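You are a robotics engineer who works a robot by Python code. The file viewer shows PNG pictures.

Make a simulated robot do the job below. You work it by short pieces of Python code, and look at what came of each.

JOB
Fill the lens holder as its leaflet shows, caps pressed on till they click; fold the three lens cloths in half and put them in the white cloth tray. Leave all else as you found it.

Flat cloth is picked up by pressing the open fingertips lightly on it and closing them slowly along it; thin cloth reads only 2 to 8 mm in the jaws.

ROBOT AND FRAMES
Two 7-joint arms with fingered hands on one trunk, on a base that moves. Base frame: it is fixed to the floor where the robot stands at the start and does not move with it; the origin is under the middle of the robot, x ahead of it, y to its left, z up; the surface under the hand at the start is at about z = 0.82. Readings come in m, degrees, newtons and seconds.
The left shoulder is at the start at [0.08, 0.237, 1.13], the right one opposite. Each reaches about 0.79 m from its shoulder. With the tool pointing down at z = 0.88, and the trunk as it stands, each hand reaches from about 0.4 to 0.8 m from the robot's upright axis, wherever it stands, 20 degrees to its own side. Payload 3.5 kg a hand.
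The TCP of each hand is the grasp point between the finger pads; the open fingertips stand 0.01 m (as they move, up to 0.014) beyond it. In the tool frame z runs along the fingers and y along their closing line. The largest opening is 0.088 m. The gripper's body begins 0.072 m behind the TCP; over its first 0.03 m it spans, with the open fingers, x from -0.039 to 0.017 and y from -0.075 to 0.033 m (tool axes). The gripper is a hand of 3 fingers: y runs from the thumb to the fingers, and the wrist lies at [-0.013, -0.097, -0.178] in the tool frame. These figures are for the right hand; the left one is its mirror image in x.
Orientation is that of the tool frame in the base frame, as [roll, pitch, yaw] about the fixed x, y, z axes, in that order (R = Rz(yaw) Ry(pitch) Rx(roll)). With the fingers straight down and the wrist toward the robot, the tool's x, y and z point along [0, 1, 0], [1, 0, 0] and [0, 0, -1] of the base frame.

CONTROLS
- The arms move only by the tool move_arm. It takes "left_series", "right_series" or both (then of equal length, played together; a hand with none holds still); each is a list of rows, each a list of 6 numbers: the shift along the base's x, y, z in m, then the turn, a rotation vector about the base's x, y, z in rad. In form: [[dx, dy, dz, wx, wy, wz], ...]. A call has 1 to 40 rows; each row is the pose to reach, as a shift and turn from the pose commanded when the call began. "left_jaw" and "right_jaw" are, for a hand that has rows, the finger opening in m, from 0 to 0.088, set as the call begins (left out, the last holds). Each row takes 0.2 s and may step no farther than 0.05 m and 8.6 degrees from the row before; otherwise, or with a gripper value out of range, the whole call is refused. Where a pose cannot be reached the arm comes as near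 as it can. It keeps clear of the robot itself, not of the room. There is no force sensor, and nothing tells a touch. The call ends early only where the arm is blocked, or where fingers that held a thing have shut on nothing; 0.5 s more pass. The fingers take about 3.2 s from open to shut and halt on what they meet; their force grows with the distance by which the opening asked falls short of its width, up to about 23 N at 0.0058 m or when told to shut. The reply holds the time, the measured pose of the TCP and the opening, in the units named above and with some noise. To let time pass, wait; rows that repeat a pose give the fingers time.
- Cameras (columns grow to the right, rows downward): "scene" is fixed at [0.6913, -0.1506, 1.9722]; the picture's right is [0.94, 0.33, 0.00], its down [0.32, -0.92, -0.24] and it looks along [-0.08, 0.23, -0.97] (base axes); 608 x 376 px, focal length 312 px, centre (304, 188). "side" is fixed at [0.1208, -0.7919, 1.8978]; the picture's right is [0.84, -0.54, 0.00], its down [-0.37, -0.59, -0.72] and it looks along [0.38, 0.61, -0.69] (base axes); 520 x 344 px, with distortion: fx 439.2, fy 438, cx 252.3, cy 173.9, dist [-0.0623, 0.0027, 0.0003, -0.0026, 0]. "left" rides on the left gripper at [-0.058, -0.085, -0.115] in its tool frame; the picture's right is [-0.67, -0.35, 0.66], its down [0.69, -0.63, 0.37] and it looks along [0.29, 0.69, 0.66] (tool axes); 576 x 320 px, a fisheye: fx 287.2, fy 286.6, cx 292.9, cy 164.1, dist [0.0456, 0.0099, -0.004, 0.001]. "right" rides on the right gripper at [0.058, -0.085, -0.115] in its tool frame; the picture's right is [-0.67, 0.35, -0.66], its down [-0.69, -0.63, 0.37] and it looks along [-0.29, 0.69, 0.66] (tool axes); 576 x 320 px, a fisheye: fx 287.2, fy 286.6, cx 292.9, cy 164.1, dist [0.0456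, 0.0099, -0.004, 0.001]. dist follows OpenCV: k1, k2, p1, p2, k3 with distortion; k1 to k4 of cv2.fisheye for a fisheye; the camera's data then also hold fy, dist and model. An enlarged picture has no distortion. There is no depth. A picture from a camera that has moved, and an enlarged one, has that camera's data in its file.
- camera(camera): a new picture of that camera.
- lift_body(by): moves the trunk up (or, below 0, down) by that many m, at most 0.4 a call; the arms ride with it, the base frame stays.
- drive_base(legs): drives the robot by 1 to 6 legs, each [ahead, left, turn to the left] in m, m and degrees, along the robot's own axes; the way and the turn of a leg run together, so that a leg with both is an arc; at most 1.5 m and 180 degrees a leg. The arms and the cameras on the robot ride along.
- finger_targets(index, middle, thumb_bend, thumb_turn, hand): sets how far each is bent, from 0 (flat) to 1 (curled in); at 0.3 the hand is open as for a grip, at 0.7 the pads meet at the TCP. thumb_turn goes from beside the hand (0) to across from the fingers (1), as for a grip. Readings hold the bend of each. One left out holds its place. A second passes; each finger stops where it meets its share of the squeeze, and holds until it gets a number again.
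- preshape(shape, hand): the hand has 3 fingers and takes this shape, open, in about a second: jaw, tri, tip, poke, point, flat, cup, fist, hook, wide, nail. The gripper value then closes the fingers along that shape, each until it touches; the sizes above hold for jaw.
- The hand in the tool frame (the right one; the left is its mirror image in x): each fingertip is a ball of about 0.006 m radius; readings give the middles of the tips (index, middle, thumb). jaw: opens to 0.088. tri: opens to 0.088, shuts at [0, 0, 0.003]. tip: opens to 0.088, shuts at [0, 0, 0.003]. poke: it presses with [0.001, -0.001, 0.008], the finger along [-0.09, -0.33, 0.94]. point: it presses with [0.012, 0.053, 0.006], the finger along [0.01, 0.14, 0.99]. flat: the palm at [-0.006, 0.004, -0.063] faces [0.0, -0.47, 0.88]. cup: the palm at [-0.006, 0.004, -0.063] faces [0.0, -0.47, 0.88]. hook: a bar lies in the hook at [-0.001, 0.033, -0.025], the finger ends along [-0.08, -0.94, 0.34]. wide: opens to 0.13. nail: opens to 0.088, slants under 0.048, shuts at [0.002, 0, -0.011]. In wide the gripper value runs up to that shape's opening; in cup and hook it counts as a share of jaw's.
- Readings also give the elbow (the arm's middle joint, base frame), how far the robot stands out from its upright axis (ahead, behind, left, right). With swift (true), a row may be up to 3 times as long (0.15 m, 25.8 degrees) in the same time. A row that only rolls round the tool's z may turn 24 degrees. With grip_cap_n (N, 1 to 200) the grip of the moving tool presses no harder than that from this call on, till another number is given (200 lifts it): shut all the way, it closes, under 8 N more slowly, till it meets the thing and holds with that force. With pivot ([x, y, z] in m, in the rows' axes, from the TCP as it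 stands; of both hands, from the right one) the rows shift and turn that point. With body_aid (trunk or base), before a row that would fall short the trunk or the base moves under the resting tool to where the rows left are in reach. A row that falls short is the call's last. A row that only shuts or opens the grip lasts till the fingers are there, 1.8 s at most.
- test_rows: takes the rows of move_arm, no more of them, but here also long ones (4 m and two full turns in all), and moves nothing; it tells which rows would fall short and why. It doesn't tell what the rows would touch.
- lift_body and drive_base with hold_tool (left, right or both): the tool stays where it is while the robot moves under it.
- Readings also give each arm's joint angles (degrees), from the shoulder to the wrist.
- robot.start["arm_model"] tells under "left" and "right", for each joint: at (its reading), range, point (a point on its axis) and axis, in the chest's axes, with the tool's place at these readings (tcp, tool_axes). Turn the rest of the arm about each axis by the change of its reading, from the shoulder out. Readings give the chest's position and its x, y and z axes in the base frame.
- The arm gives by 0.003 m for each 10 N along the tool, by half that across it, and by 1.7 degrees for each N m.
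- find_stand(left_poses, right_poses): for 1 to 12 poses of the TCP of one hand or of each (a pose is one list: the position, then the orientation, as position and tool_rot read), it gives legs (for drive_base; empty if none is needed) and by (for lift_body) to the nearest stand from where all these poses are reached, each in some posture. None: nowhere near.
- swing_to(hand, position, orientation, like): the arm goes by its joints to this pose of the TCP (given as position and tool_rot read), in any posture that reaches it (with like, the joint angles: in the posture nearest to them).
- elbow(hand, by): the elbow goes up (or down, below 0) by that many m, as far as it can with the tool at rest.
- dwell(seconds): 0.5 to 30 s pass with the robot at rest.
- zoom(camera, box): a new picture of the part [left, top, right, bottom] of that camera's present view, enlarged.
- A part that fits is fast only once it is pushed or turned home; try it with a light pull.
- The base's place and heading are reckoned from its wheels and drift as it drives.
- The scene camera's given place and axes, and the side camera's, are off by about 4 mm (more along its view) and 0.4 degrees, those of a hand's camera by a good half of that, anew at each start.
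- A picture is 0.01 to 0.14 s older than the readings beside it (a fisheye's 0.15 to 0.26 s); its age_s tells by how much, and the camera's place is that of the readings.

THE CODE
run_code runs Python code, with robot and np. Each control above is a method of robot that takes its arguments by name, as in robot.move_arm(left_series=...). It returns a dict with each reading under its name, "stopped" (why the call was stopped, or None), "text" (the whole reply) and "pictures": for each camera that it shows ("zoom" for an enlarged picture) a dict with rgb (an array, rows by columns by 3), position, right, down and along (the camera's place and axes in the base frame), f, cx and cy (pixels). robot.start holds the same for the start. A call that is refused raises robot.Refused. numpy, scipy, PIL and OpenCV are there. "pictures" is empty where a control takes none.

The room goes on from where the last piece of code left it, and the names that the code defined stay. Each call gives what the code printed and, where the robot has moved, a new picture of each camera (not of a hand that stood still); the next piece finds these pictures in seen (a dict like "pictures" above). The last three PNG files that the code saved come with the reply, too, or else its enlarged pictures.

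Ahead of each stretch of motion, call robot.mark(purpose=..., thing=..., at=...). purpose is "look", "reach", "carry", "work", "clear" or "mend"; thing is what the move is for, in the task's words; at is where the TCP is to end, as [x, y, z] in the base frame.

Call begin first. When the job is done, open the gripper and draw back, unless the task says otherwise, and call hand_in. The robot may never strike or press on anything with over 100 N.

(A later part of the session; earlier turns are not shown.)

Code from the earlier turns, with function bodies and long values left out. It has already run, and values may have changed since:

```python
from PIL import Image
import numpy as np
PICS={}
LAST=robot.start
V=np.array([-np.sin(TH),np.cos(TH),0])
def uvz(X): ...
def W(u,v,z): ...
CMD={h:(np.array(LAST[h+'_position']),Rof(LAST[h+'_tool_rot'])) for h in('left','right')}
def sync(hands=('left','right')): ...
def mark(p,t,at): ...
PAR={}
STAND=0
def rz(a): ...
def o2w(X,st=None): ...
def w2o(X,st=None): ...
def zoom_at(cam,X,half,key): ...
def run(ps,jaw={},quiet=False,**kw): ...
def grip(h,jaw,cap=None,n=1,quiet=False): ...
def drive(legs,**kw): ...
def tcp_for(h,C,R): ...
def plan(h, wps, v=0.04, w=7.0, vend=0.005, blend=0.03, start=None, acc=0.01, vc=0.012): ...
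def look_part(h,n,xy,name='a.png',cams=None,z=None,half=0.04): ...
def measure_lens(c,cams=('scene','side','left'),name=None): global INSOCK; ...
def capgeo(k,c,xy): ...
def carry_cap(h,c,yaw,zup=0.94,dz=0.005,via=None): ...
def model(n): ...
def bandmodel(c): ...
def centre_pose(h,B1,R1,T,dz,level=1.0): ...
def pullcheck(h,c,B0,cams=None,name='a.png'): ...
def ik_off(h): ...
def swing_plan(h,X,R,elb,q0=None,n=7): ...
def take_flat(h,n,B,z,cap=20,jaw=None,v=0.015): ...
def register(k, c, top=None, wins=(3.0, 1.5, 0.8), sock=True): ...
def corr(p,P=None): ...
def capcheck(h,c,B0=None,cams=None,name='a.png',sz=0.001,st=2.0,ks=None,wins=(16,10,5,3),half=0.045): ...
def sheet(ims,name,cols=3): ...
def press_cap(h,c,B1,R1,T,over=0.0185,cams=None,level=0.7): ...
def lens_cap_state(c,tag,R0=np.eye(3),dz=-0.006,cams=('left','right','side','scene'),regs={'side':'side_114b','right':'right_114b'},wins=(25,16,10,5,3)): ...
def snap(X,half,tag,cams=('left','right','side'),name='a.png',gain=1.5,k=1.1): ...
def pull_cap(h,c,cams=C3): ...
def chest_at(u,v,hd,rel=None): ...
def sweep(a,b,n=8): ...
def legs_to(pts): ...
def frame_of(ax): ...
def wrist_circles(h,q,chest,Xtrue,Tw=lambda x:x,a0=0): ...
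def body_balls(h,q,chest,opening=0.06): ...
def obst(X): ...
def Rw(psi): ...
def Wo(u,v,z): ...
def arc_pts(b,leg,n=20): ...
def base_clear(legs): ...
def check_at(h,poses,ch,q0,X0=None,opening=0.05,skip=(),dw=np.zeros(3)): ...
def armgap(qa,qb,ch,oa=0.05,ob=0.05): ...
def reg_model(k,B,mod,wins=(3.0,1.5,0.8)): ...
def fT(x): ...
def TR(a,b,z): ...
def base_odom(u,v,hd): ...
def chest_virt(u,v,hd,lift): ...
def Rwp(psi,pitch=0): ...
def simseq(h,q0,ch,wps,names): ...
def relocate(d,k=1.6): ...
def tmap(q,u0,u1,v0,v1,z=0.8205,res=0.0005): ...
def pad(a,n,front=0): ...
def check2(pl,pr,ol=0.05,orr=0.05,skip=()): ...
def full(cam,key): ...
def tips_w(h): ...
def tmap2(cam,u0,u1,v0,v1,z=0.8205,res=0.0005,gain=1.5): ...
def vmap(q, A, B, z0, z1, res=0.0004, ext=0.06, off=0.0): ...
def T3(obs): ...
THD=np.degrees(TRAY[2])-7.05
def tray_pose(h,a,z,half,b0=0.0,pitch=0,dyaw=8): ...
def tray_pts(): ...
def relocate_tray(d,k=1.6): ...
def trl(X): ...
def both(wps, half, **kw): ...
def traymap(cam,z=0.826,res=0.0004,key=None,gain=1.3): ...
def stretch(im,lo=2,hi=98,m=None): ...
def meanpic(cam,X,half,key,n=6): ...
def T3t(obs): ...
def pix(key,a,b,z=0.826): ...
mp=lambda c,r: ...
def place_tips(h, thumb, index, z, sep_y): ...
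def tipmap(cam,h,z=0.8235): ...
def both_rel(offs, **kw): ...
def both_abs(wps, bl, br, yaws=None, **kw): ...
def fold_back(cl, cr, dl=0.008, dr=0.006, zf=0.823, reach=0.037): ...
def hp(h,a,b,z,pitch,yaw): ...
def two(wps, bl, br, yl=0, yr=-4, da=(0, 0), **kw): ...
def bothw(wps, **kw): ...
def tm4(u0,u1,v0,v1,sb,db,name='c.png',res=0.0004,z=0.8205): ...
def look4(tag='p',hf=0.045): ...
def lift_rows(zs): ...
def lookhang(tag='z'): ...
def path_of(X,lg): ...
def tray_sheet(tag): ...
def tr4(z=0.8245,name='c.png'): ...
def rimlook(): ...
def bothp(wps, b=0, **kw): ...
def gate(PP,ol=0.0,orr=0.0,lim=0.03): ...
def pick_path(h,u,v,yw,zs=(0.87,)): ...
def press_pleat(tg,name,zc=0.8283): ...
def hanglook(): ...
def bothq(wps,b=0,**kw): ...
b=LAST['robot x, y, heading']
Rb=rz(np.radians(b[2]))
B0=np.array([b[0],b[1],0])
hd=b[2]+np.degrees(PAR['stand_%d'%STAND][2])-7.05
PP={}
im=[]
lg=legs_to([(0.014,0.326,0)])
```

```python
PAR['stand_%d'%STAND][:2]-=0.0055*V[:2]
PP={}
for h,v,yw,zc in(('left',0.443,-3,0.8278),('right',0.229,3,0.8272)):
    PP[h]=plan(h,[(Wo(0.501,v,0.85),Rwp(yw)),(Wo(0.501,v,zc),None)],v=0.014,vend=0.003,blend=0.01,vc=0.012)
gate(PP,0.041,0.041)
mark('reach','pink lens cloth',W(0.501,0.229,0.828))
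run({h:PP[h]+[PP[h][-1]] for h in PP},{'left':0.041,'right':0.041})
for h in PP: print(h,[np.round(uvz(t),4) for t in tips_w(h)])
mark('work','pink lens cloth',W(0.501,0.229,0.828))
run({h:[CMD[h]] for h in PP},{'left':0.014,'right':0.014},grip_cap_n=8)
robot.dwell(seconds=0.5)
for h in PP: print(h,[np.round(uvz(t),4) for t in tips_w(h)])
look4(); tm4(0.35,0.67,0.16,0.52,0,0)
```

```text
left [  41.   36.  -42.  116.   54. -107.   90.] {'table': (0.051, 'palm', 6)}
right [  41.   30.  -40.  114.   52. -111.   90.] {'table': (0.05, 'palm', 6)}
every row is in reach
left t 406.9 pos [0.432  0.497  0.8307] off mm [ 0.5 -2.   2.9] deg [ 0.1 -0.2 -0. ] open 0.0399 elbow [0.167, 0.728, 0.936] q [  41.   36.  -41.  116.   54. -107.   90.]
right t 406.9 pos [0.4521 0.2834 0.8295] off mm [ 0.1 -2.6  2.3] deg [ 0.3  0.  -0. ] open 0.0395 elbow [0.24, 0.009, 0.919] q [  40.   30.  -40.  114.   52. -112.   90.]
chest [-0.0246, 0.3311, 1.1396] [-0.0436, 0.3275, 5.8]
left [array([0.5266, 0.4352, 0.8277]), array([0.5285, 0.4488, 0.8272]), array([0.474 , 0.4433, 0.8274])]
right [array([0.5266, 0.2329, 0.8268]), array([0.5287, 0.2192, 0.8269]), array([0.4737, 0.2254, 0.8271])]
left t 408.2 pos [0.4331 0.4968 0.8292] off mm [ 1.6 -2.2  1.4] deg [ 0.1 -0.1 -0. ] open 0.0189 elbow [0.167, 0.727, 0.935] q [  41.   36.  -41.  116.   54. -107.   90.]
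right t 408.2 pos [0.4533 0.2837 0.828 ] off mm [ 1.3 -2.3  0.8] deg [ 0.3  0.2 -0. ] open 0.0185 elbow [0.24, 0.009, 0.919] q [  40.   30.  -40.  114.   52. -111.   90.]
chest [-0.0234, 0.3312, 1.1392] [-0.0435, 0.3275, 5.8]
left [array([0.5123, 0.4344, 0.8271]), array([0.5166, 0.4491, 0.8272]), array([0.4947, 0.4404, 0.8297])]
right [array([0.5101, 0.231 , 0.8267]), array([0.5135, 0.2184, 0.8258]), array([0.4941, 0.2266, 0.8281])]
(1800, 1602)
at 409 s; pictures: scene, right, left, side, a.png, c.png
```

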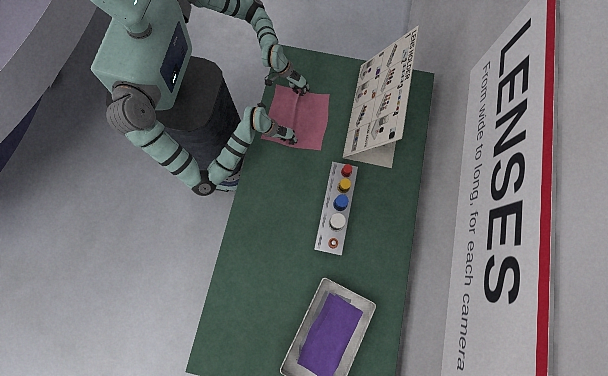

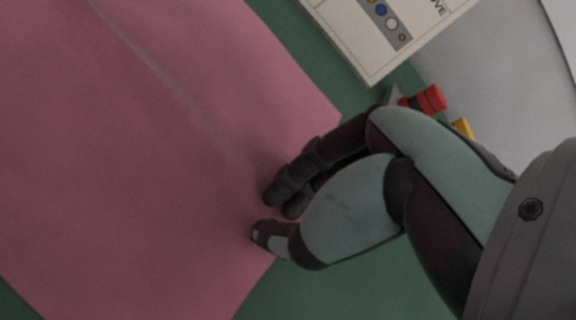

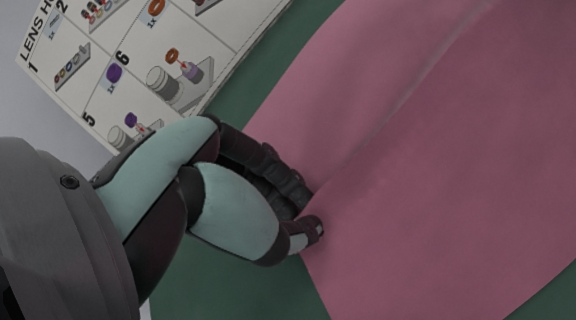

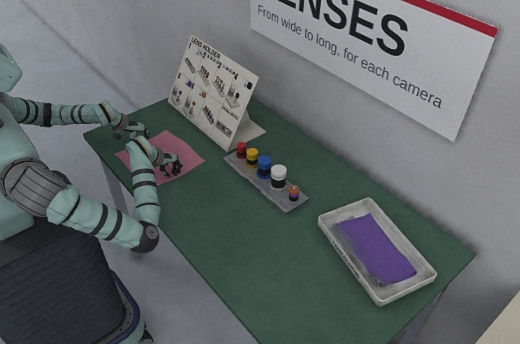

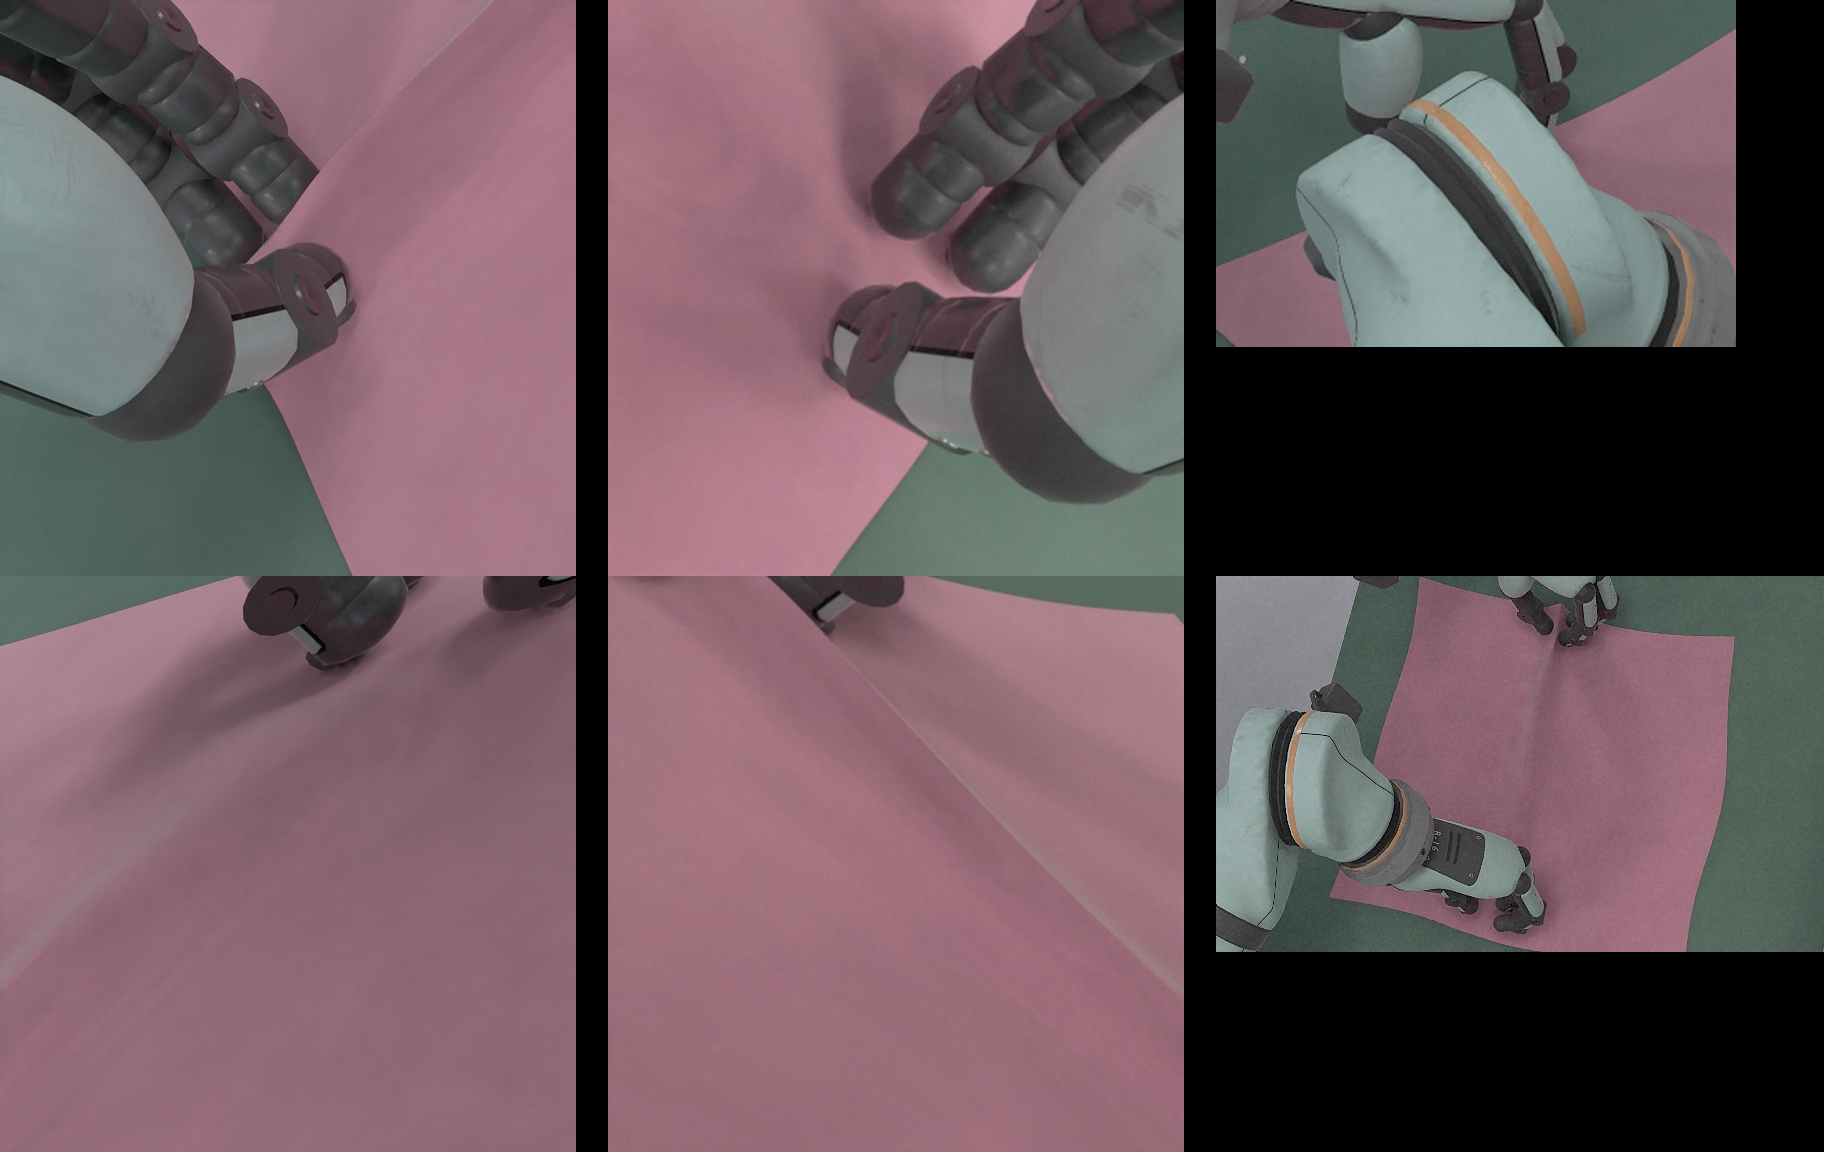

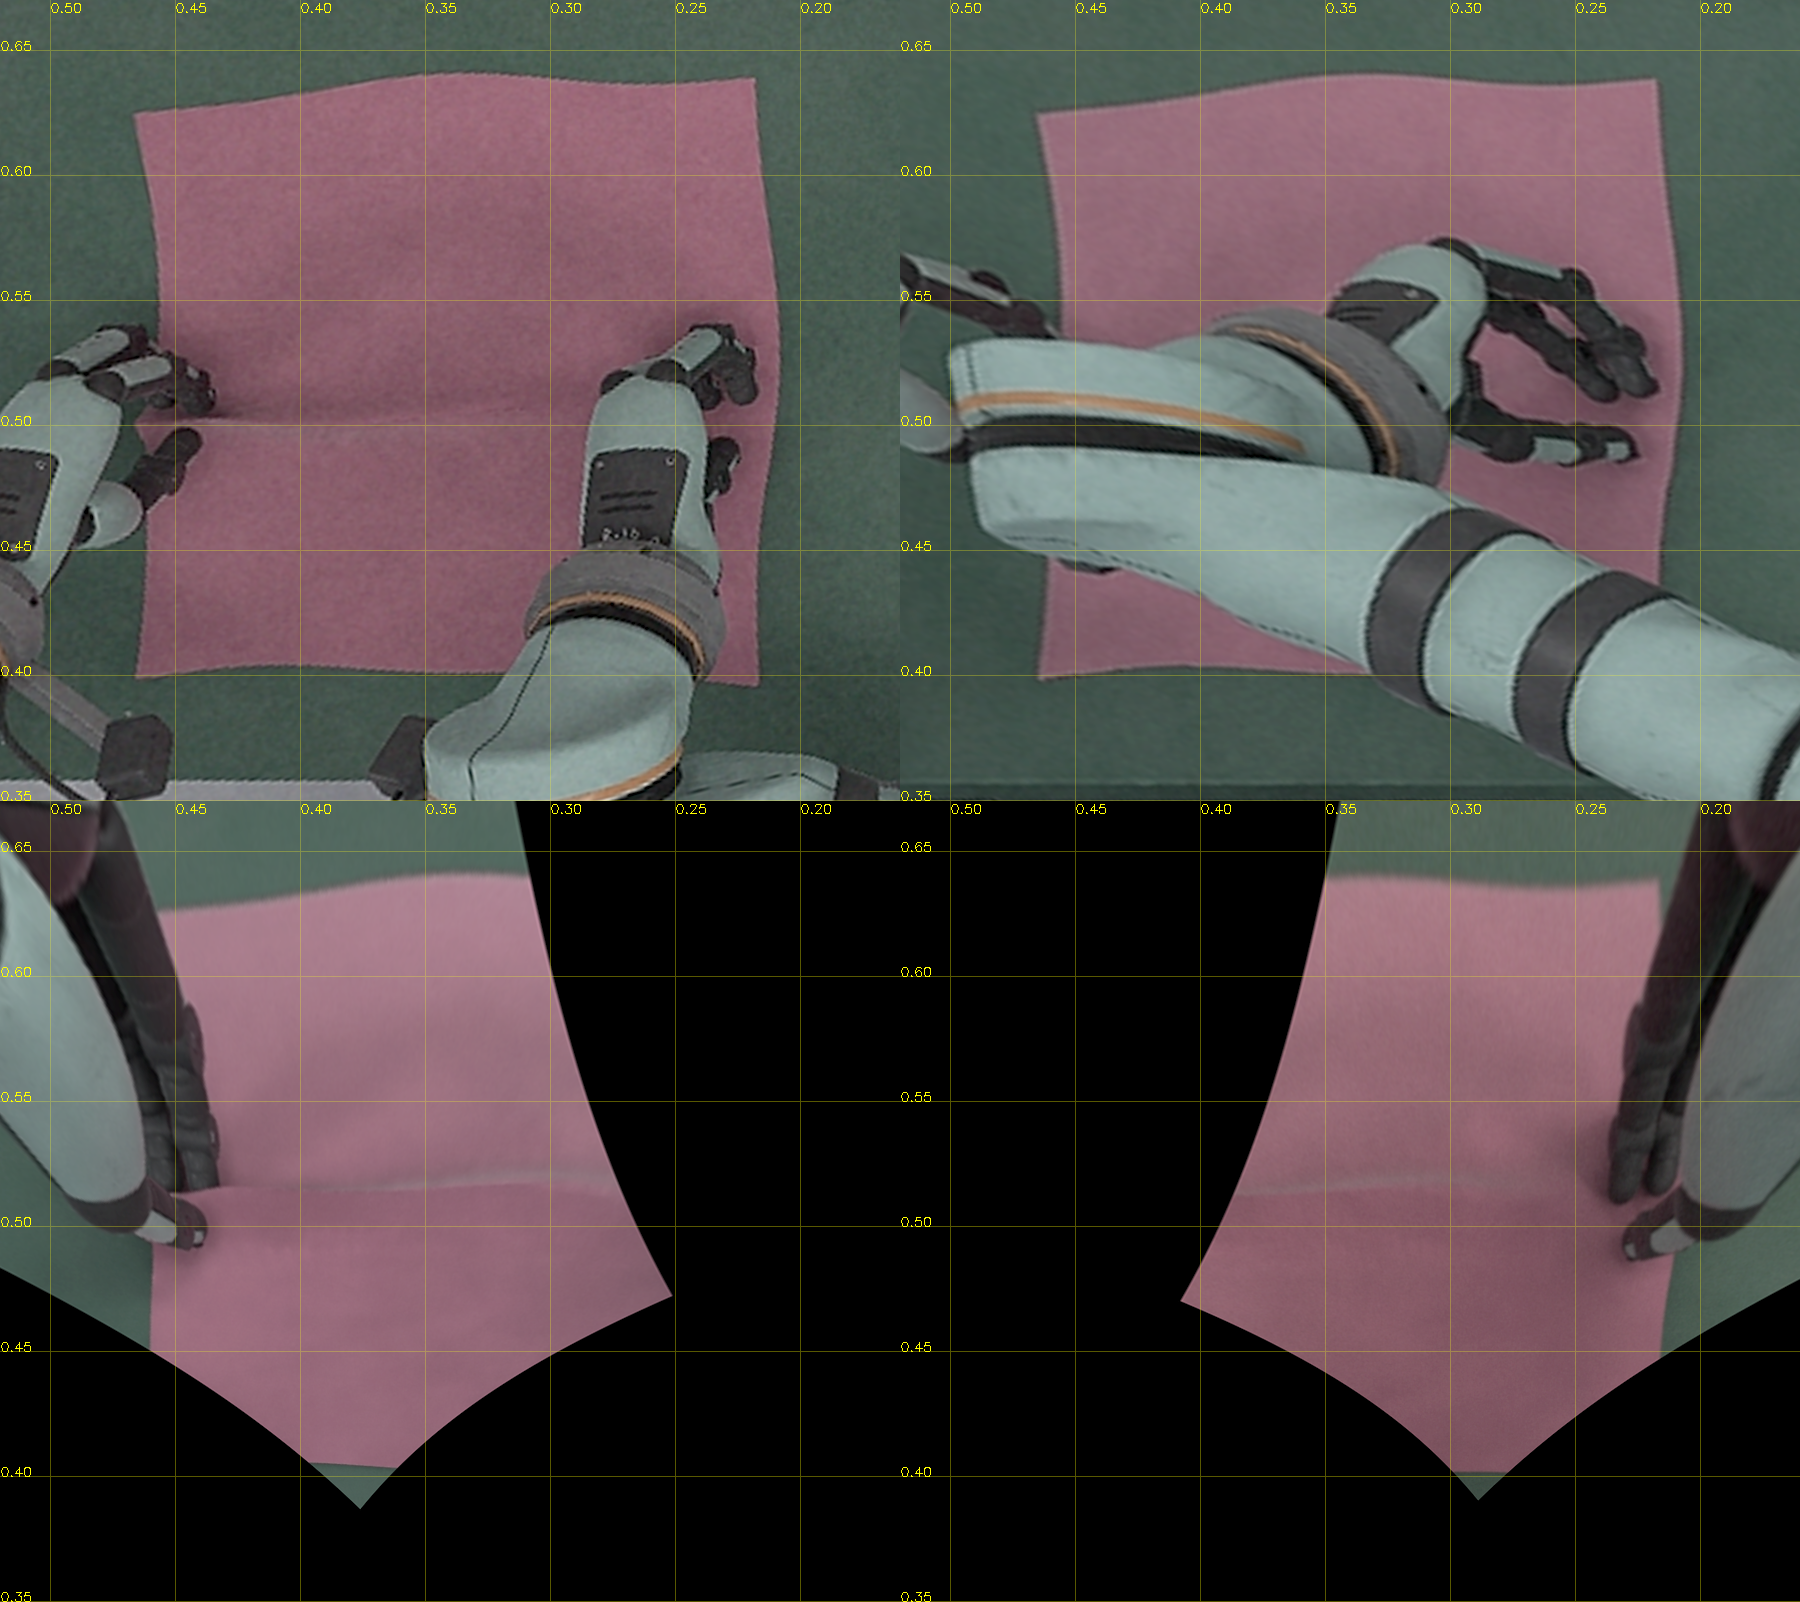

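```python
mark('mend','pink lens cloth',W(0.501,0.236,0.828))
try: grip('left',0.0,cap=10)
except RuntimeError: print('stopped')
XL,RL=CMD['left']; XR,RR=CMD['right']
offR=np.array([0.001,-0.0024,0.0])
pl=[(XL+[0,0,dz],RL) for dz in(0.0012,0.0024,0.004,0.007,0.011,0.015,0.018,0.018)]
T=Wo(0.501,0.2365,0.8272)-offR
pr=[(XR+[0,0,0.005],RR),(XR+[0,0,0.010],RR)]+[(XR+(T-XR)*t+[0,0,0.013],RR) for t in(0.2,0.5,0.8,1.0)]+[(T+[0,0,0.013],RR)]*2
try: run({'left':pl,'right':pr},{'right':0.041})
except RuntimeError: print('stopped')
robot.dwell(seconds=0.5)
look4(); tm4(0.35,0.67,0.16,0.52,0,0)
```

```text
STOPPED: stopped in row 1 (right hand): the held thing left the tool; the commanded pose is now the measured one
left t 409.9 pos [0.433  0.4971 0.8301] off mm [ 1.5 -1.9  2.3] deg [ 0.1 -0.1  0.1] open 0.0098 elbow [0.167, 0.727, 0.936] q [  41.   36.  -41.  116.   54. -108.   90.]
chest [-0.0235, 0.3312, 1.1392] [-0.0436, 0.3275, 5.8]
time: 409.9
left_position: [0.433, 0.4971, 0.8301]
left_tool_rot: [179.9, -0.1, 92.6]
left_opening: 0.0098
left_shape: jaw
left_bend: [0.7, 0.7, 0.66, 1.0]
left_fingertips: [[-0.0049, 0.0069, 0.0026], [0.0093, 0.0066, 0.001], [-0.0012, -0.0057, 0.0007]]
left_joint angles: [41.2, 36.0, -41.1, 115.9, 53.8, -107.6, 89.9]
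left_elbow: [0.167, 0.727, 0.936]
right_position: [0.4531, 0.2835, 0.83]
right_tool_rot: [-179.9, -0.3, 98.5]
right_opening: 0.0136
right_shape: jaw
right_bend: [0.62, 0.64, 0.64, 1.0]
right_fingertips: [[0.0057, 0.0137, 0.0044], [-0.0091, 0.0129, 0.004], [-0.0002, -0.0139, 0.002
stopped
left t 412.1 pos [0.4328 0.4966 0.8477] off mm [-0.2 -0.5 -0.4] deg [-0.   0.1 -0.1] open 0.0059 elbow [0.173, 0.727, 0.94] q [  42.   36.  -40.  118.   57. -112.   92.]
right t 412.1 pos [0.452  0.2933 0.8419] off mm [ 1.7 -2.6  1.7] deg [ 0.3  0.2 -0. ] open 0.0409 elbow [0.246, 0.02, 0.92] q [  42.   28.  -39.  115.   54. -116.   92.]
chest [-0.023, 0.3313, 1.1393] [-0.0436, 0.3275, 5.8]
(1800, 1602)
at 413 s; pictures: scene, right, left, side, a.png, c.png
```

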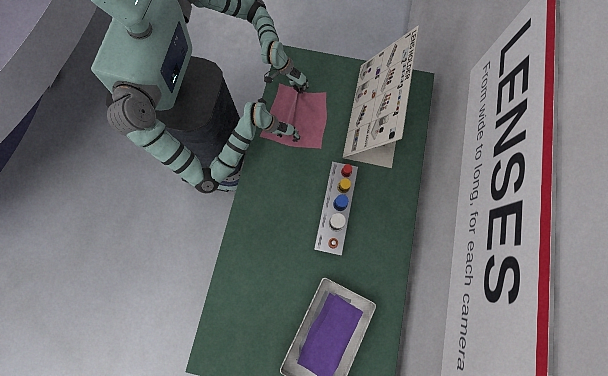

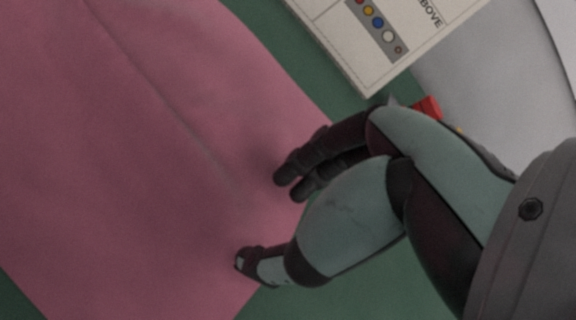

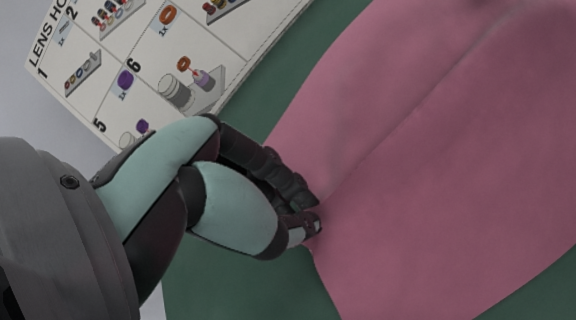

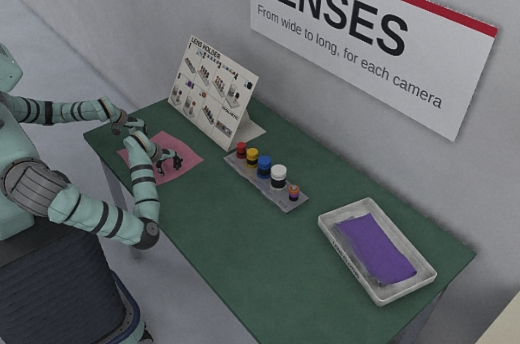

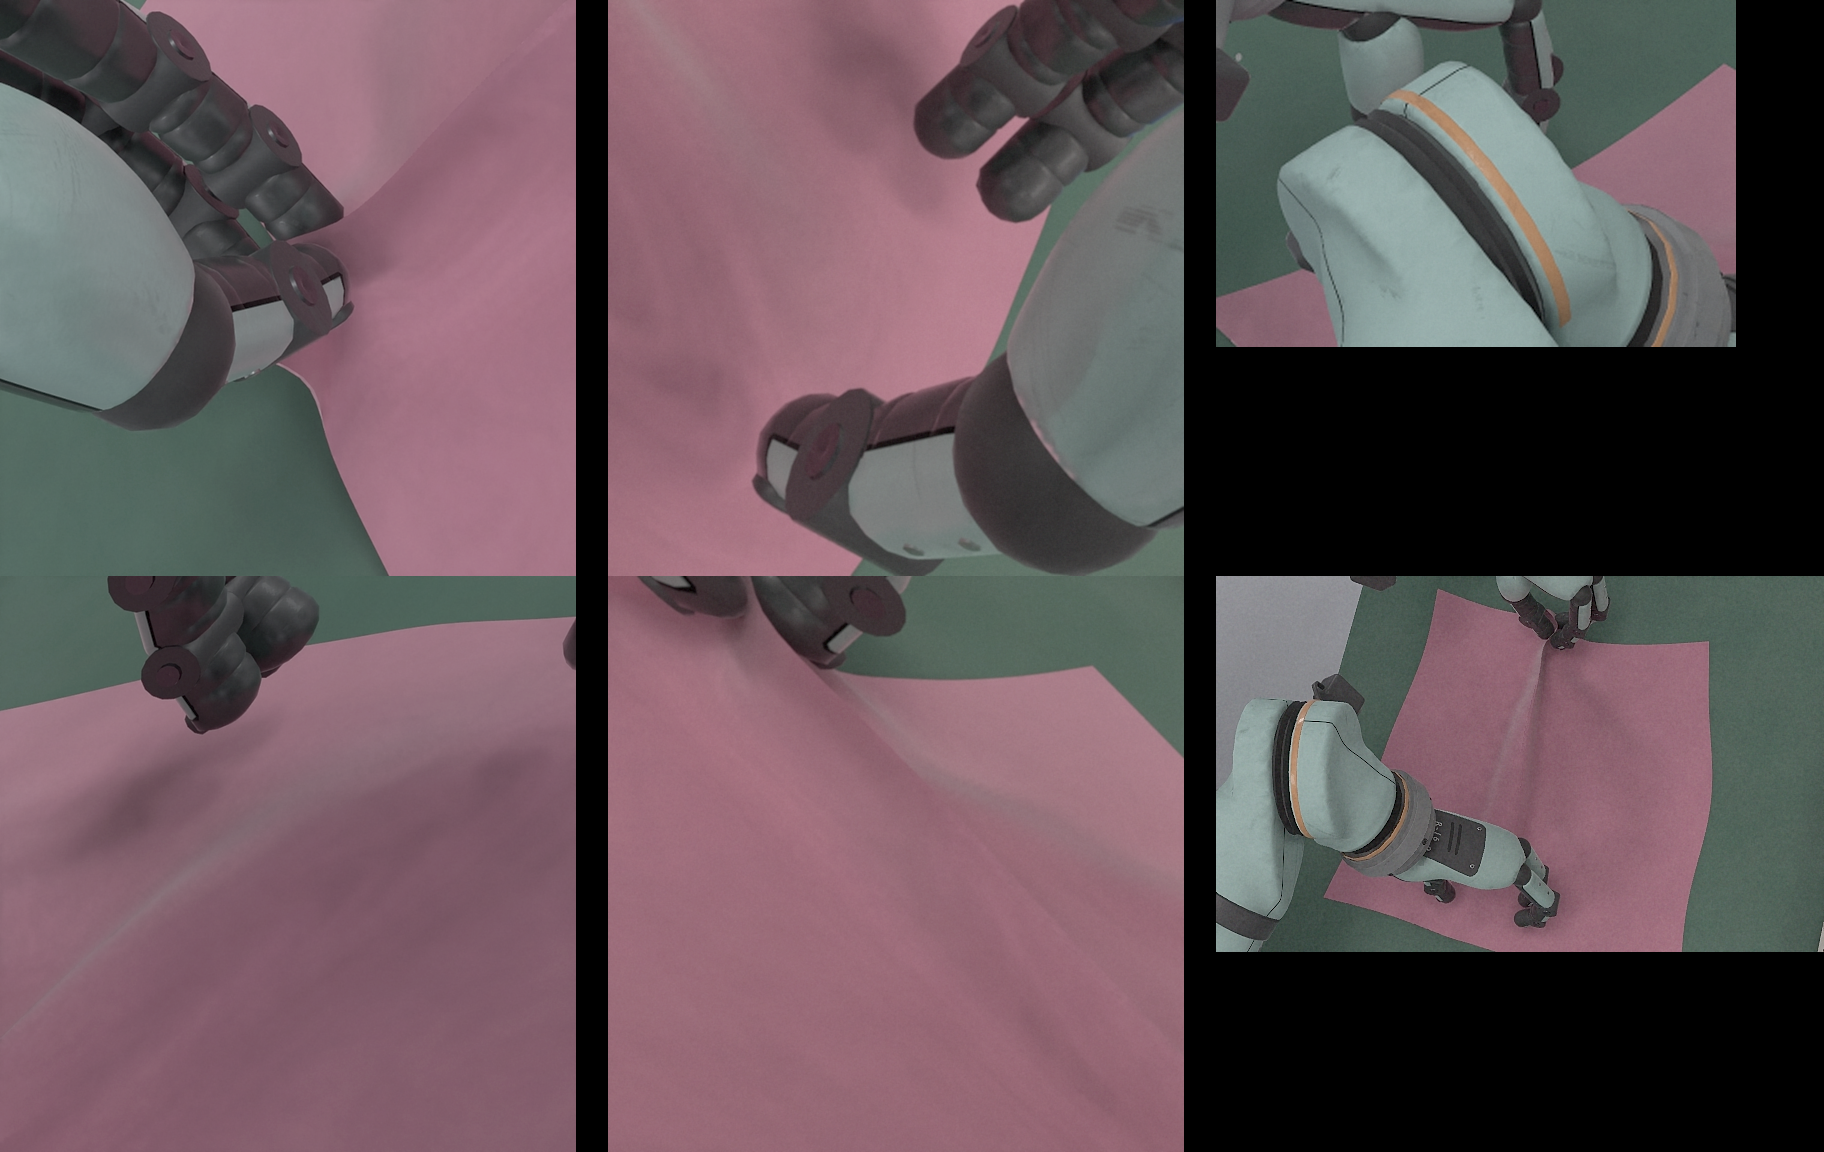

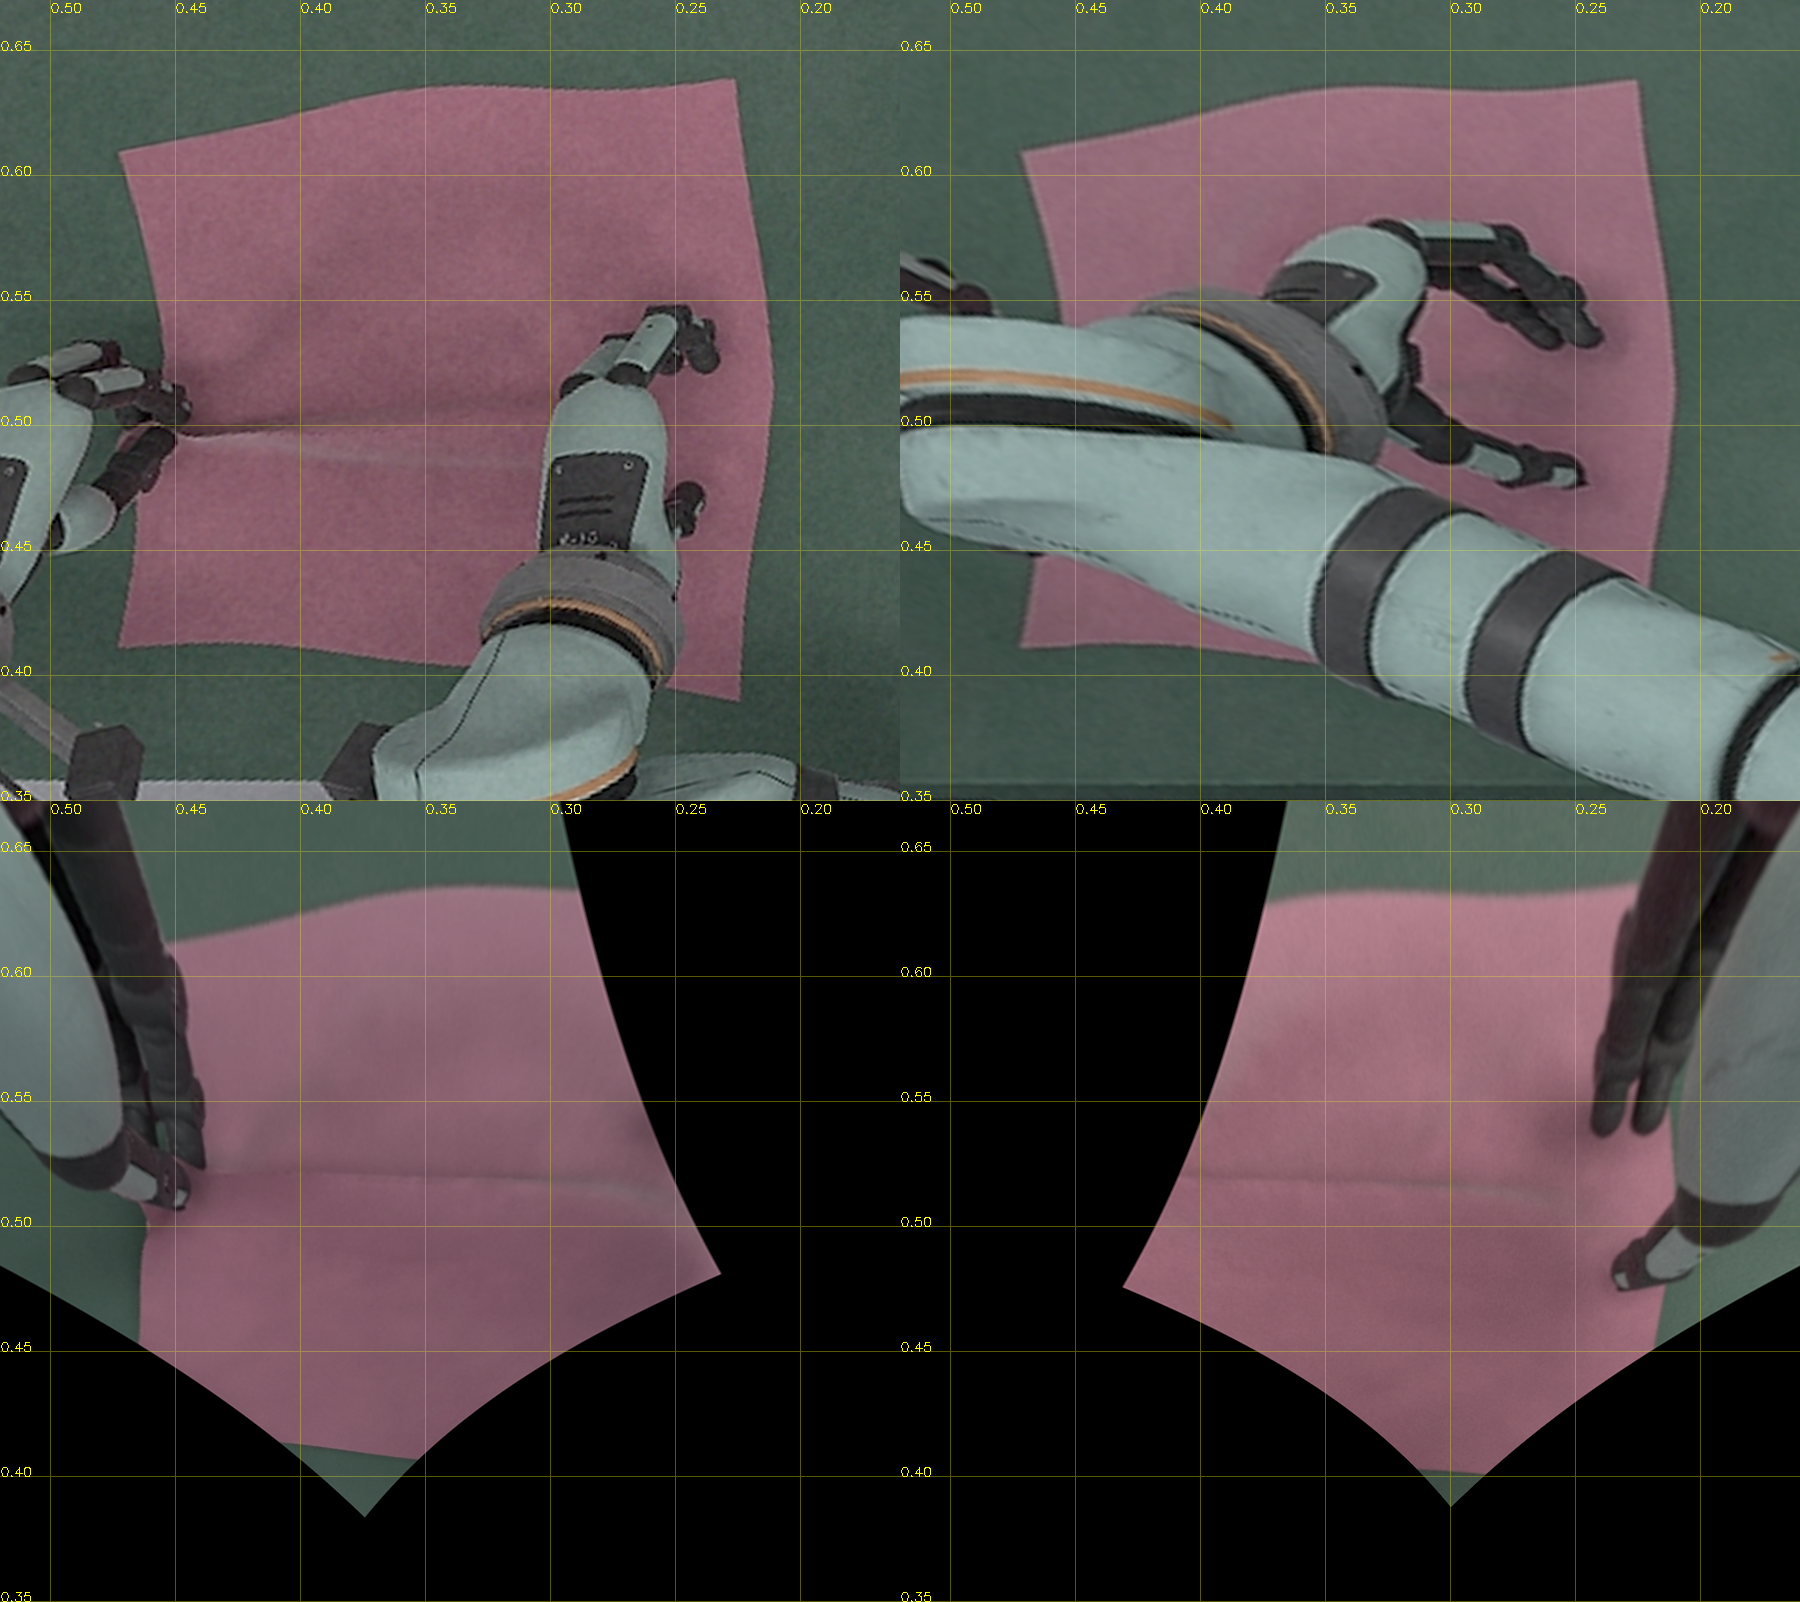

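```python
offR=np.array(LAST['right_position'])-CMD['right'][0]; print(offR,uvz(o2w(np.array(LAST['right_position']))))
pr=plan('right',[(Wo(0.5005,0.2365,0.8270)-offR,None)],v=0.006,vend=0.003)
gate({'right':pr},0.041,0.041)
run({'right':pr+[pr[-1]]})
print([np.round(uvz(t),4) for t in tips_w('right')])
try: grip('right',0.014,cap=8)
except RuntimeError: print('stopped'); sync()
robot.dwell(seconds=0.5)
print([np.round(uvz(t),4) for t in tips_w('right')])
look4(); tm4(0.35,0.67,0.16,0.52,0,0)
```

```text
[ 0.0017 -0.0026  0.0017] [0.5017 0.2363 0.8419]
right [  41.   28.  -41.  113.   51. -113.   91.] {'table': (0.048, 'palm', 2)}
every row is in reach
right t 413.5 pos [0.4504 0.2936 0.8295] off mm [ 1.2 -2.4  4.2] deg [ 0.2 -0.1 -0. ] open 0.0409 elbow [0.241, 0.018, 0.917] q [  41.   28.  -40.  114.   51. -113.   91.]
chest [-0.0239, 0.3314, 1.1395] [-0.0436, 0.3275, 5.8]
[array([0.5266, 0.243 , 0.8253]), array([0.5266, 0.2292, 0.8253]), array([0.4731, 0.2352, 0.828 ])]
right t 414.8 pos [0.4511 0.2934 0.8281] off mm [ 1.9 -2.6  2.8] deg [ 0.2  0.  -0. ] open 0.0189 elbow [0.241, 0.018, 0.916] q [  41.   28.  -41.  114.   51. -112.   91.]
chest [-0.023, 0.3314, 1.1392] [-0.0436, 0.3275, 5.8]
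[array([0.5092, 0.2412, 0.8268]), array([0.5165, 0.2288, 0.8261]), array([0.4939, 0.2368, 0.8283])]
(1800, 1602)
at 416 s; pictures: scene, right, side, a.png, c.png
```

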